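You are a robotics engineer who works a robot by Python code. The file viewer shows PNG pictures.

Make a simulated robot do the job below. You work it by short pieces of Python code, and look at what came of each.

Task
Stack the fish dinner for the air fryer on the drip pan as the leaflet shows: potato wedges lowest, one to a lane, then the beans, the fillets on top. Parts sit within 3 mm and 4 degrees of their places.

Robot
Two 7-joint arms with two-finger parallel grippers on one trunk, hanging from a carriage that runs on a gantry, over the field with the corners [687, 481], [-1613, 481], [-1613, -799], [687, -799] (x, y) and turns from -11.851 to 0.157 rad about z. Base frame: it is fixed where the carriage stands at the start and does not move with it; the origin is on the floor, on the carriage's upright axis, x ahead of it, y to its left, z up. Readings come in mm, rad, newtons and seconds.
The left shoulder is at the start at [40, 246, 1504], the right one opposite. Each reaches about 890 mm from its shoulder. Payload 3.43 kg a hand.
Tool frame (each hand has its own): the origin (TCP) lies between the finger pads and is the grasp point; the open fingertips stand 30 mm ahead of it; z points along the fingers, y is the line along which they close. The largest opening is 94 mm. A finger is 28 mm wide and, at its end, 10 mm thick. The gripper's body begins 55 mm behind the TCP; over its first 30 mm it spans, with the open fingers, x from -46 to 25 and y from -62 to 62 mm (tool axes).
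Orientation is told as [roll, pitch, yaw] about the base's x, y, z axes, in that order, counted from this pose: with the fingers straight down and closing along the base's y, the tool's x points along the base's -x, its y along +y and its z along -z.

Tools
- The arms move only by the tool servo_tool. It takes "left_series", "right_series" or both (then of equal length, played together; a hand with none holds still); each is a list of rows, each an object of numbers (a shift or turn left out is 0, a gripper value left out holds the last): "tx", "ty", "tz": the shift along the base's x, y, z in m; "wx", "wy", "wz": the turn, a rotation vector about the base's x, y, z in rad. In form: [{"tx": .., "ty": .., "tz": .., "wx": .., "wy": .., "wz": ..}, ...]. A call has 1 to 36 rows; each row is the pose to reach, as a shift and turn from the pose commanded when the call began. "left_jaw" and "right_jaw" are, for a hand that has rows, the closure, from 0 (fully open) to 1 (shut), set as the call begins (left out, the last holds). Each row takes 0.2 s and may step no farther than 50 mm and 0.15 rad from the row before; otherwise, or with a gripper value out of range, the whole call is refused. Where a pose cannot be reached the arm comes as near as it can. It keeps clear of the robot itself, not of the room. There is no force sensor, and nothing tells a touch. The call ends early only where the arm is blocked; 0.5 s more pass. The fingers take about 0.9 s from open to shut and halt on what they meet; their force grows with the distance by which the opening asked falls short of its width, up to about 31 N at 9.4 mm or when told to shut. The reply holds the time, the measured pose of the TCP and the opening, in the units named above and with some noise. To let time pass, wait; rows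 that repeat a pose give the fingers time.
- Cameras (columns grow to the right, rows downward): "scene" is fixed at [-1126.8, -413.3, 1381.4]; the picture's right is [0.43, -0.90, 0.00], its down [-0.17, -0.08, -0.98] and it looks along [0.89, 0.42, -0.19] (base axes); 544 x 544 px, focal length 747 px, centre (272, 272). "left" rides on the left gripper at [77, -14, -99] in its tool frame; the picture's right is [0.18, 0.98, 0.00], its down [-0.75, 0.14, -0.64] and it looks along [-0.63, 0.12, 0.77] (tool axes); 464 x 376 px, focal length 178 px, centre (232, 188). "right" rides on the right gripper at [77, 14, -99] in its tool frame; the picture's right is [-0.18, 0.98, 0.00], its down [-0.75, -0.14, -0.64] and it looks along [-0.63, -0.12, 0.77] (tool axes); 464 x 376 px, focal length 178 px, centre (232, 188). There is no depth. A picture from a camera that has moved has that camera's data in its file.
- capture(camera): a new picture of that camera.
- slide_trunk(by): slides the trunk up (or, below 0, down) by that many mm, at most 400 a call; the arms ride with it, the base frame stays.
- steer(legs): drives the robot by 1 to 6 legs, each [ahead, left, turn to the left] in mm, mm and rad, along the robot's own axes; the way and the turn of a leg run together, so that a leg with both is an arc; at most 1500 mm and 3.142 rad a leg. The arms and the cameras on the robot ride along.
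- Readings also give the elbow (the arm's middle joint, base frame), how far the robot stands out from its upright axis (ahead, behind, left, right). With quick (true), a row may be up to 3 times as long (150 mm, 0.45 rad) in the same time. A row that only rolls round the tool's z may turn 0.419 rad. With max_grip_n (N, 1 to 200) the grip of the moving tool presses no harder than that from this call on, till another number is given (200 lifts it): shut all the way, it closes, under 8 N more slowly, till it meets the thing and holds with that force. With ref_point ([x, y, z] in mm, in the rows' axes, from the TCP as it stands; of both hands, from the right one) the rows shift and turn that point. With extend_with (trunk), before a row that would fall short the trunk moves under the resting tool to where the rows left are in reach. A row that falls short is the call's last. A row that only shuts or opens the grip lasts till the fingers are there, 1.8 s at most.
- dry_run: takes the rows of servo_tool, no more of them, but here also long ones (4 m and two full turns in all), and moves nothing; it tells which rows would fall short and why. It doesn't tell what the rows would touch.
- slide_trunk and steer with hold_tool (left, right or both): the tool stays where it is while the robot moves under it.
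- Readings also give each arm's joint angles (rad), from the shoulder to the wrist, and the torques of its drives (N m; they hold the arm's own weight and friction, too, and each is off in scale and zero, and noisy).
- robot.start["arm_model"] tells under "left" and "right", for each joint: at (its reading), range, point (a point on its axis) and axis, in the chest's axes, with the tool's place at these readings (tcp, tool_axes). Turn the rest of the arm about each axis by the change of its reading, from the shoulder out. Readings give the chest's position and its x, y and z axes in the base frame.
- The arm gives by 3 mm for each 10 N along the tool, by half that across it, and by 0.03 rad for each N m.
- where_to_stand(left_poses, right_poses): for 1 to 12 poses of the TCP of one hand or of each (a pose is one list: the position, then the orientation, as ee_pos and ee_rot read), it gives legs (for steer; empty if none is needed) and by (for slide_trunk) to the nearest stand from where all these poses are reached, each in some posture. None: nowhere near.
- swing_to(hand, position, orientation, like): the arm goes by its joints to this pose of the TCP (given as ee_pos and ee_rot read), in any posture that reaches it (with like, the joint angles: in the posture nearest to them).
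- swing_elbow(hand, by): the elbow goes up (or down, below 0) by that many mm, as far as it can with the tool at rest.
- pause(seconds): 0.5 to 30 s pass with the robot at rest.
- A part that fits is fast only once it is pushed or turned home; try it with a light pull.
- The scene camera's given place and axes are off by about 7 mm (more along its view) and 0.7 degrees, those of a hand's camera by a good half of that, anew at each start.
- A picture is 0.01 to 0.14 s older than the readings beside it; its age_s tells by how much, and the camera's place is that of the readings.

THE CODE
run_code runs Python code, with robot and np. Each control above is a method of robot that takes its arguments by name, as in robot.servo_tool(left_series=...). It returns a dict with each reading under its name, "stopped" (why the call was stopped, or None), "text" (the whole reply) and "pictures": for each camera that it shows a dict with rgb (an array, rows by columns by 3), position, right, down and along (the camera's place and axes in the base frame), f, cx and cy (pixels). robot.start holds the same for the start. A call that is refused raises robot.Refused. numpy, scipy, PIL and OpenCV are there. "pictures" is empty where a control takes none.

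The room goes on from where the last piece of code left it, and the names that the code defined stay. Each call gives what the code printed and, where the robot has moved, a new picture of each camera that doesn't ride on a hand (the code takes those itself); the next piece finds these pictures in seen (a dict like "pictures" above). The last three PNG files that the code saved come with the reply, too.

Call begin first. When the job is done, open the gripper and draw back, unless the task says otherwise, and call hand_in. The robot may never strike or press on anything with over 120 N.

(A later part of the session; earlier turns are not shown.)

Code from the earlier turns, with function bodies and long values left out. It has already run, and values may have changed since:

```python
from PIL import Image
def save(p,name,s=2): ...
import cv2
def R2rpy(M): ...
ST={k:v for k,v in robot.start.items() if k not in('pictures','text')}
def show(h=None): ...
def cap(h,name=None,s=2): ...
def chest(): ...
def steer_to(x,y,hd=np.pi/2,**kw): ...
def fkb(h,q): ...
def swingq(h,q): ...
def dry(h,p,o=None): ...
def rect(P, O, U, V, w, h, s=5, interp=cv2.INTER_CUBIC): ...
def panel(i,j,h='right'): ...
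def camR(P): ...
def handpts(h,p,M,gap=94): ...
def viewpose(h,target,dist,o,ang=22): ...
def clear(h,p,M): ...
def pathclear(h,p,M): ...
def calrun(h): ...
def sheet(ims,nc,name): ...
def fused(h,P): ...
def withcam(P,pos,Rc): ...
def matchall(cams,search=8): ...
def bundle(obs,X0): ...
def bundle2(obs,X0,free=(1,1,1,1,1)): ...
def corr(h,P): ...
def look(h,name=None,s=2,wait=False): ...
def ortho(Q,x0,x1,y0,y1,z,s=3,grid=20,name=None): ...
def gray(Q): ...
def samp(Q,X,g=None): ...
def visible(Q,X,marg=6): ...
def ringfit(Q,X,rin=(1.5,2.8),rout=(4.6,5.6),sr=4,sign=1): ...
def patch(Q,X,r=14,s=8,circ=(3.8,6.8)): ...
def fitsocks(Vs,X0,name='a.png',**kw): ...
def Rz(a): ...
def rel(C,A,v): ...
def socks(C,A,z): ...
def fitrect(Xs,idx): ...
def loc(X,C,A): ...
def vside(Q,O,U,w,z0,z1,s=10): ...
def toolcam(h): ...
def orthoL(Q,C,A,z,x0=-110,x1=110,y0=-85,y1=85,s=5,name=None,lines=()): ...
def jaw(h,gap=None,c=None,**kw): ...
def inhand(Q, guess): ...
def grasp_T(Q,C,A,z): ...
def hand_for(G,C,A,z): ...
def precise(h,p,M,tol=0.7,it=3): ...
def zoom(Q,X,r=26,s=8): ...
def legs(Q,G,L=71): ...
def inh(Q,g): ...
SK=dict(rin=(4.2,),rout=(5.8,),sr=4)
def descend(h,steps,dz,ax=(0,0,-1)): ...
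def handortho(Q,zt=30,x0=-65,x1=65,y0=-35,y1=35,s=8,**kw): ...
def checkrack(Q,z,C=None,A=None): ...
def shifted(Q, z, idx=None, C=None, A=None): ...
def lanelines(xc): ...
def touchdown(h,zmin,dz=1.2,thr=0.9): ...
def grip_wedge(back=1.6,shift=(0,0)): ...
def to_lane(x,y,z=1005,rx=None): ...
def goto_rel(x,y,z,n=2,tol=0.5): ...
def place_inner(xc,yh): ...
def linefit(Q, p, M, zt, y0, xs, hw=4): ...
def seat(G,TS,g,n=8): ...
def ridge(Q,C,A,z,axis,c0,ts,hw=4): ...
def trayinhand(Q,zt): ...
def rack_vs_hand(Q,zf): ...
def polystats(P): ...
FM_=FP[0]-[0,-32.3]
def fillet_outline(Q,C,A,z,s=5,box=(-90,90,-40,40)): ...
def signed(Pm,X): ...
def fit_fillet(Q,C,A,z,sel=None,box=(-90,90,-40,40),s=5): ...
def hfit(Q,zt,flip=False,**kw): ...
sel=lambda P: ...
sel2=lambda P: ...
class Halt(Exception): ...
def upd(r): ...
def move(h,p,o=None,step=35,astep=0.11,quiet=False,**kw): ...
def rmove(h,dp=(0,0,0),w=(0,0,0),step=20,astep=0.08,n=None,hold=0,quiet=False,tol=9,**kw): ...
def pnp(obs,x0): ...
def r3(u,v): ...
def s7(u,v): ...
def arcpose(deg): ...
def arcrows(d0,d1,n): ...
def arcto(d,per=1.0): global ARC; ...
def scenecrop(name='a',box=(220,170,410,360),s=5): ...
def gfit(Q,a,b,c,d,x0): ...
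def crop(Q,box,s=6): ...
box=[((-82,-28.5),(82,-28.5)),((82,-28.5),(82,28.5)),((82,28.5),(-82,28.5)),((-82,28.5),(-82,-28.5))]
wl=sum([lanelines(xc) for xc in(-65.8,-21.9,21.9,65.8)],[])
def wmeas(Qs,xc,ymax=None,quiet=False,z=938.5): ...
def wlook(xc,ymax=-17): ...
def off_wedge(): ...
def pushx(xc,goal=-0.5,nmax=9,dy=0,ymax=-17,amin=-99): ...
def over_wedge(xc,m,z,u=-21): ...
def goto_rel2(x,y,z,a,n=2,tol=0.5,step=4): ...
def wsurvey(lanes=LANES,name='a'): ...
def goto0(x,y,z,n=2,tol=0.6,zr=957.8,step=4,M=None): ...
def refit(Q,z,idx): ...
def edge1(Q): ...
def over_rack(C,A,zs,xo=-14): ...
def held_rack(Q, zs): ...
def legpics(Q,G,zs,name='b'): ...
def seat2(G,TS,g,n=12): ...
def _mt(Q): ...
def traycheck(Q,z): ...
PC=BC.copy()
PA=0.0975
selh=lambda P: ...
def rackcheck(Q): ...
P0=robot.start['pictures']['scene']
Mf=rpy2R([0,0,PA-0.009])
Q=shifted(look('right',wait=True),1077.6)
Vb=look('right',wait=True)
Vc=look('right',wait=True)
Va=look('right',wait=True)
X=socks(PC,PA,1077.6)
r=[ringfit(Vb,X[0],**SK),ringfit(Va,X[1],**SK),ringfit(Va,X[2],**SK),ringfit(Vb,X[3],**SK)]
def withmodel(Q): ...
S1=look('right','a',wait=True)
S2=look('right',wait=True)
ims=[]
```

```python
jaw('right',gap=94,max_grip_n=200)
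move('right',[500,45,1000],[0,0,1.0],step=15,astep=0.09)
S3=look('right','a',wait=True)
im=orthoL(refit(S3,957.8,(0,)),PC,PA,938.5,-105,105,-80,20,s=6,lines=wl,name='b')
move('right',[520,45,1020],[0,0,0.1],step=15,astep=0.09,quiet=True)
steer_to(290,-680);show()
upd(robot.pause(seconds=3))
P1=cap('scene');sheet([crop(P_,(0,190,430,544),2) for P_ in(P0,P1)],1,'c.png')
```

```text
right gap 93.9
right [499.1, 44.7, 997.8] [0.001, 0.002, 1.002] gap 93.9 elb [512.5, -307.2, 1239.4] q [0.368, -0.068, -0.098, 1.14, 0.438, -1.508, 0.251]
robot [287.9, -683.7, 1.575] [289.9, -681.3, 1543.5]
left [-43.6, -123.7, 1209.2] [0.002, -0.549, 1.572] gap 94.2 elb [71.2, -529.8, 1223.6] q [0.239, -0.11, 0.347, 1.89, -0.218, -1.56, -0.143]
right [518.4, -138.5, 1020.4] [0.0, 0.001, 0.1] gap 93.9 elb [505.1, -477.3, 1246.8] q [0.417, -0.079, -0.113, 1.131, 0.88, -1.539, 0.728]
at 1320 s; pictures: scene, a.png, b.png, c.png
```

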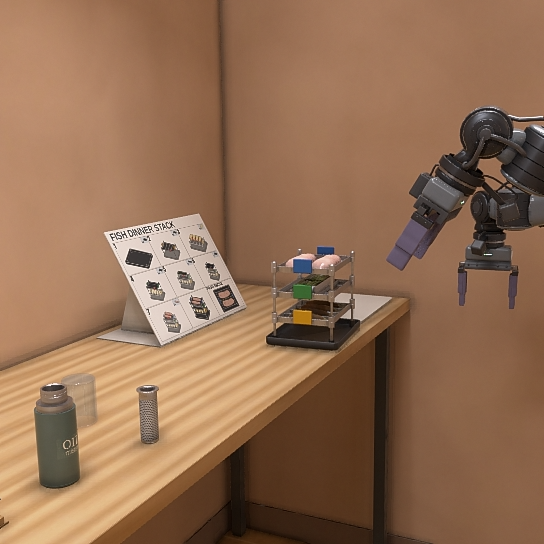

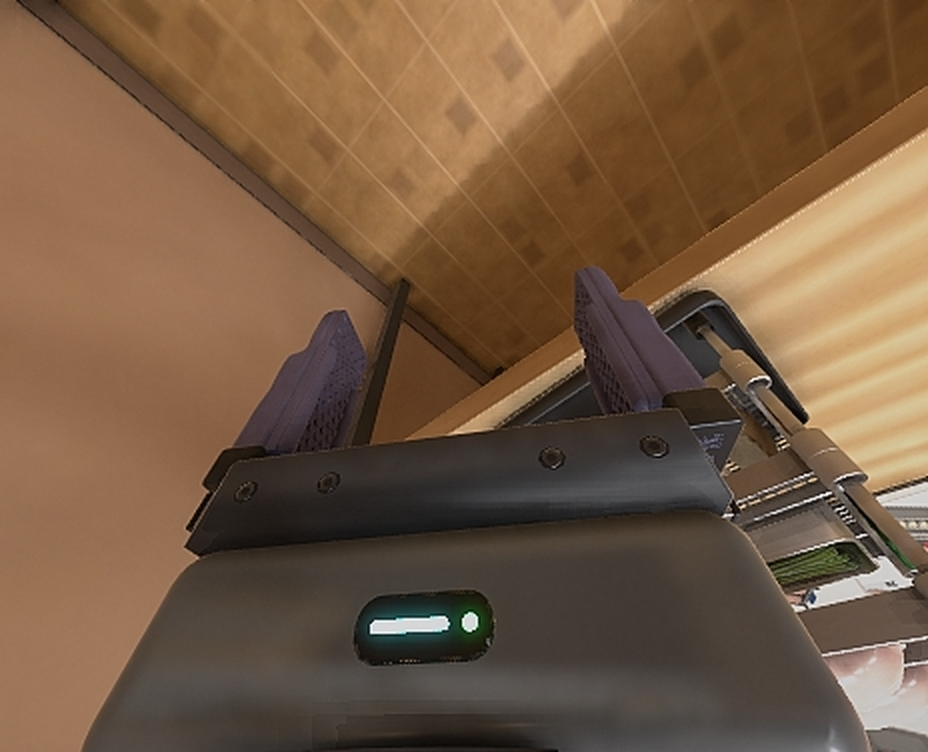

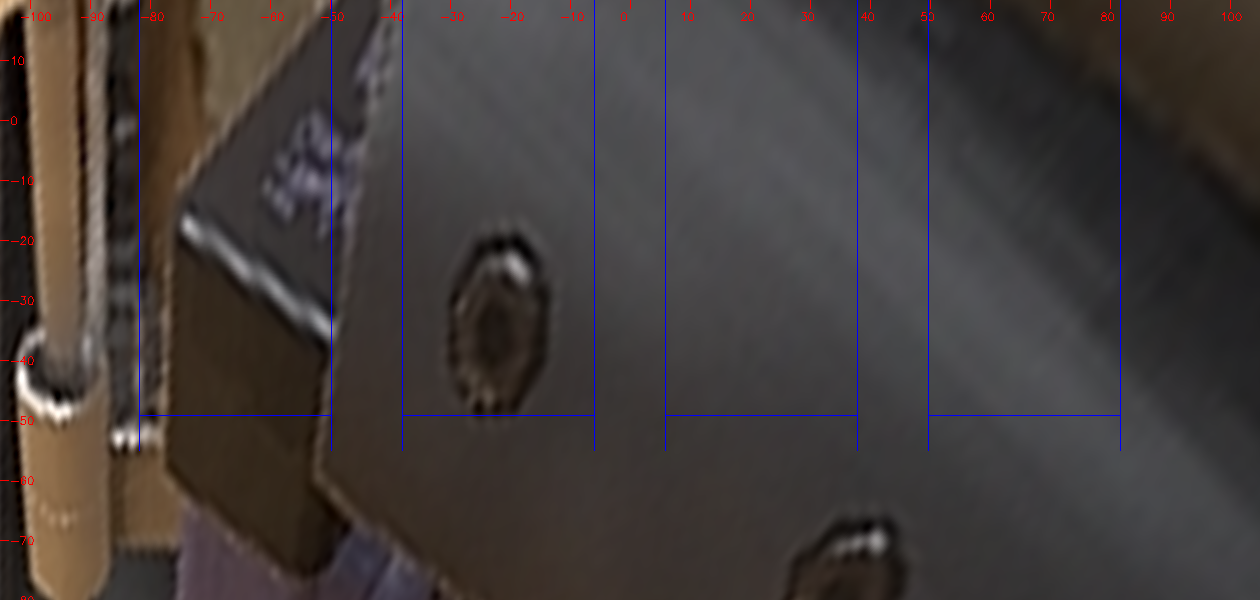

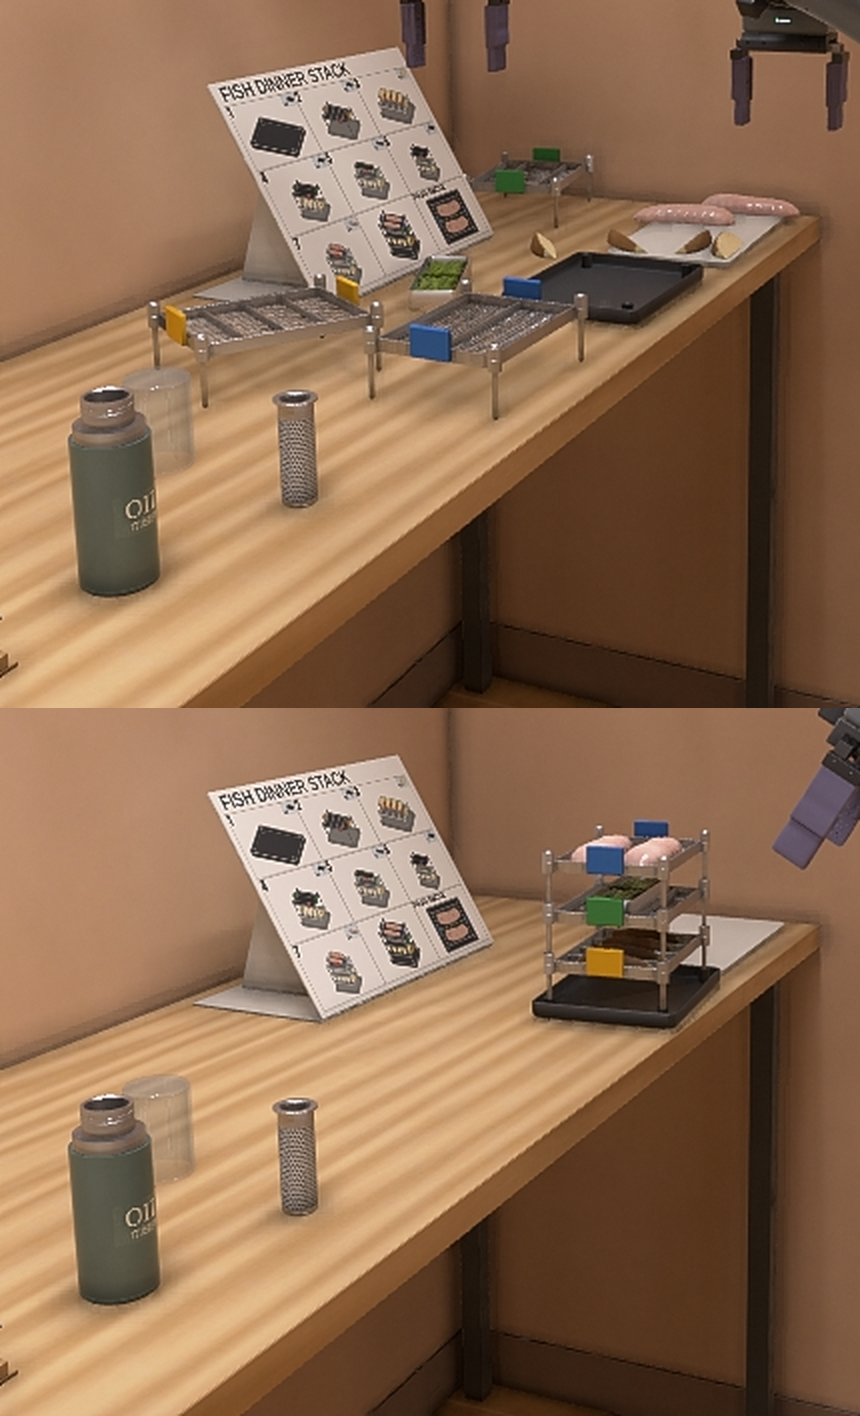

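Request:
hand_in()

```text
Handed in.
```

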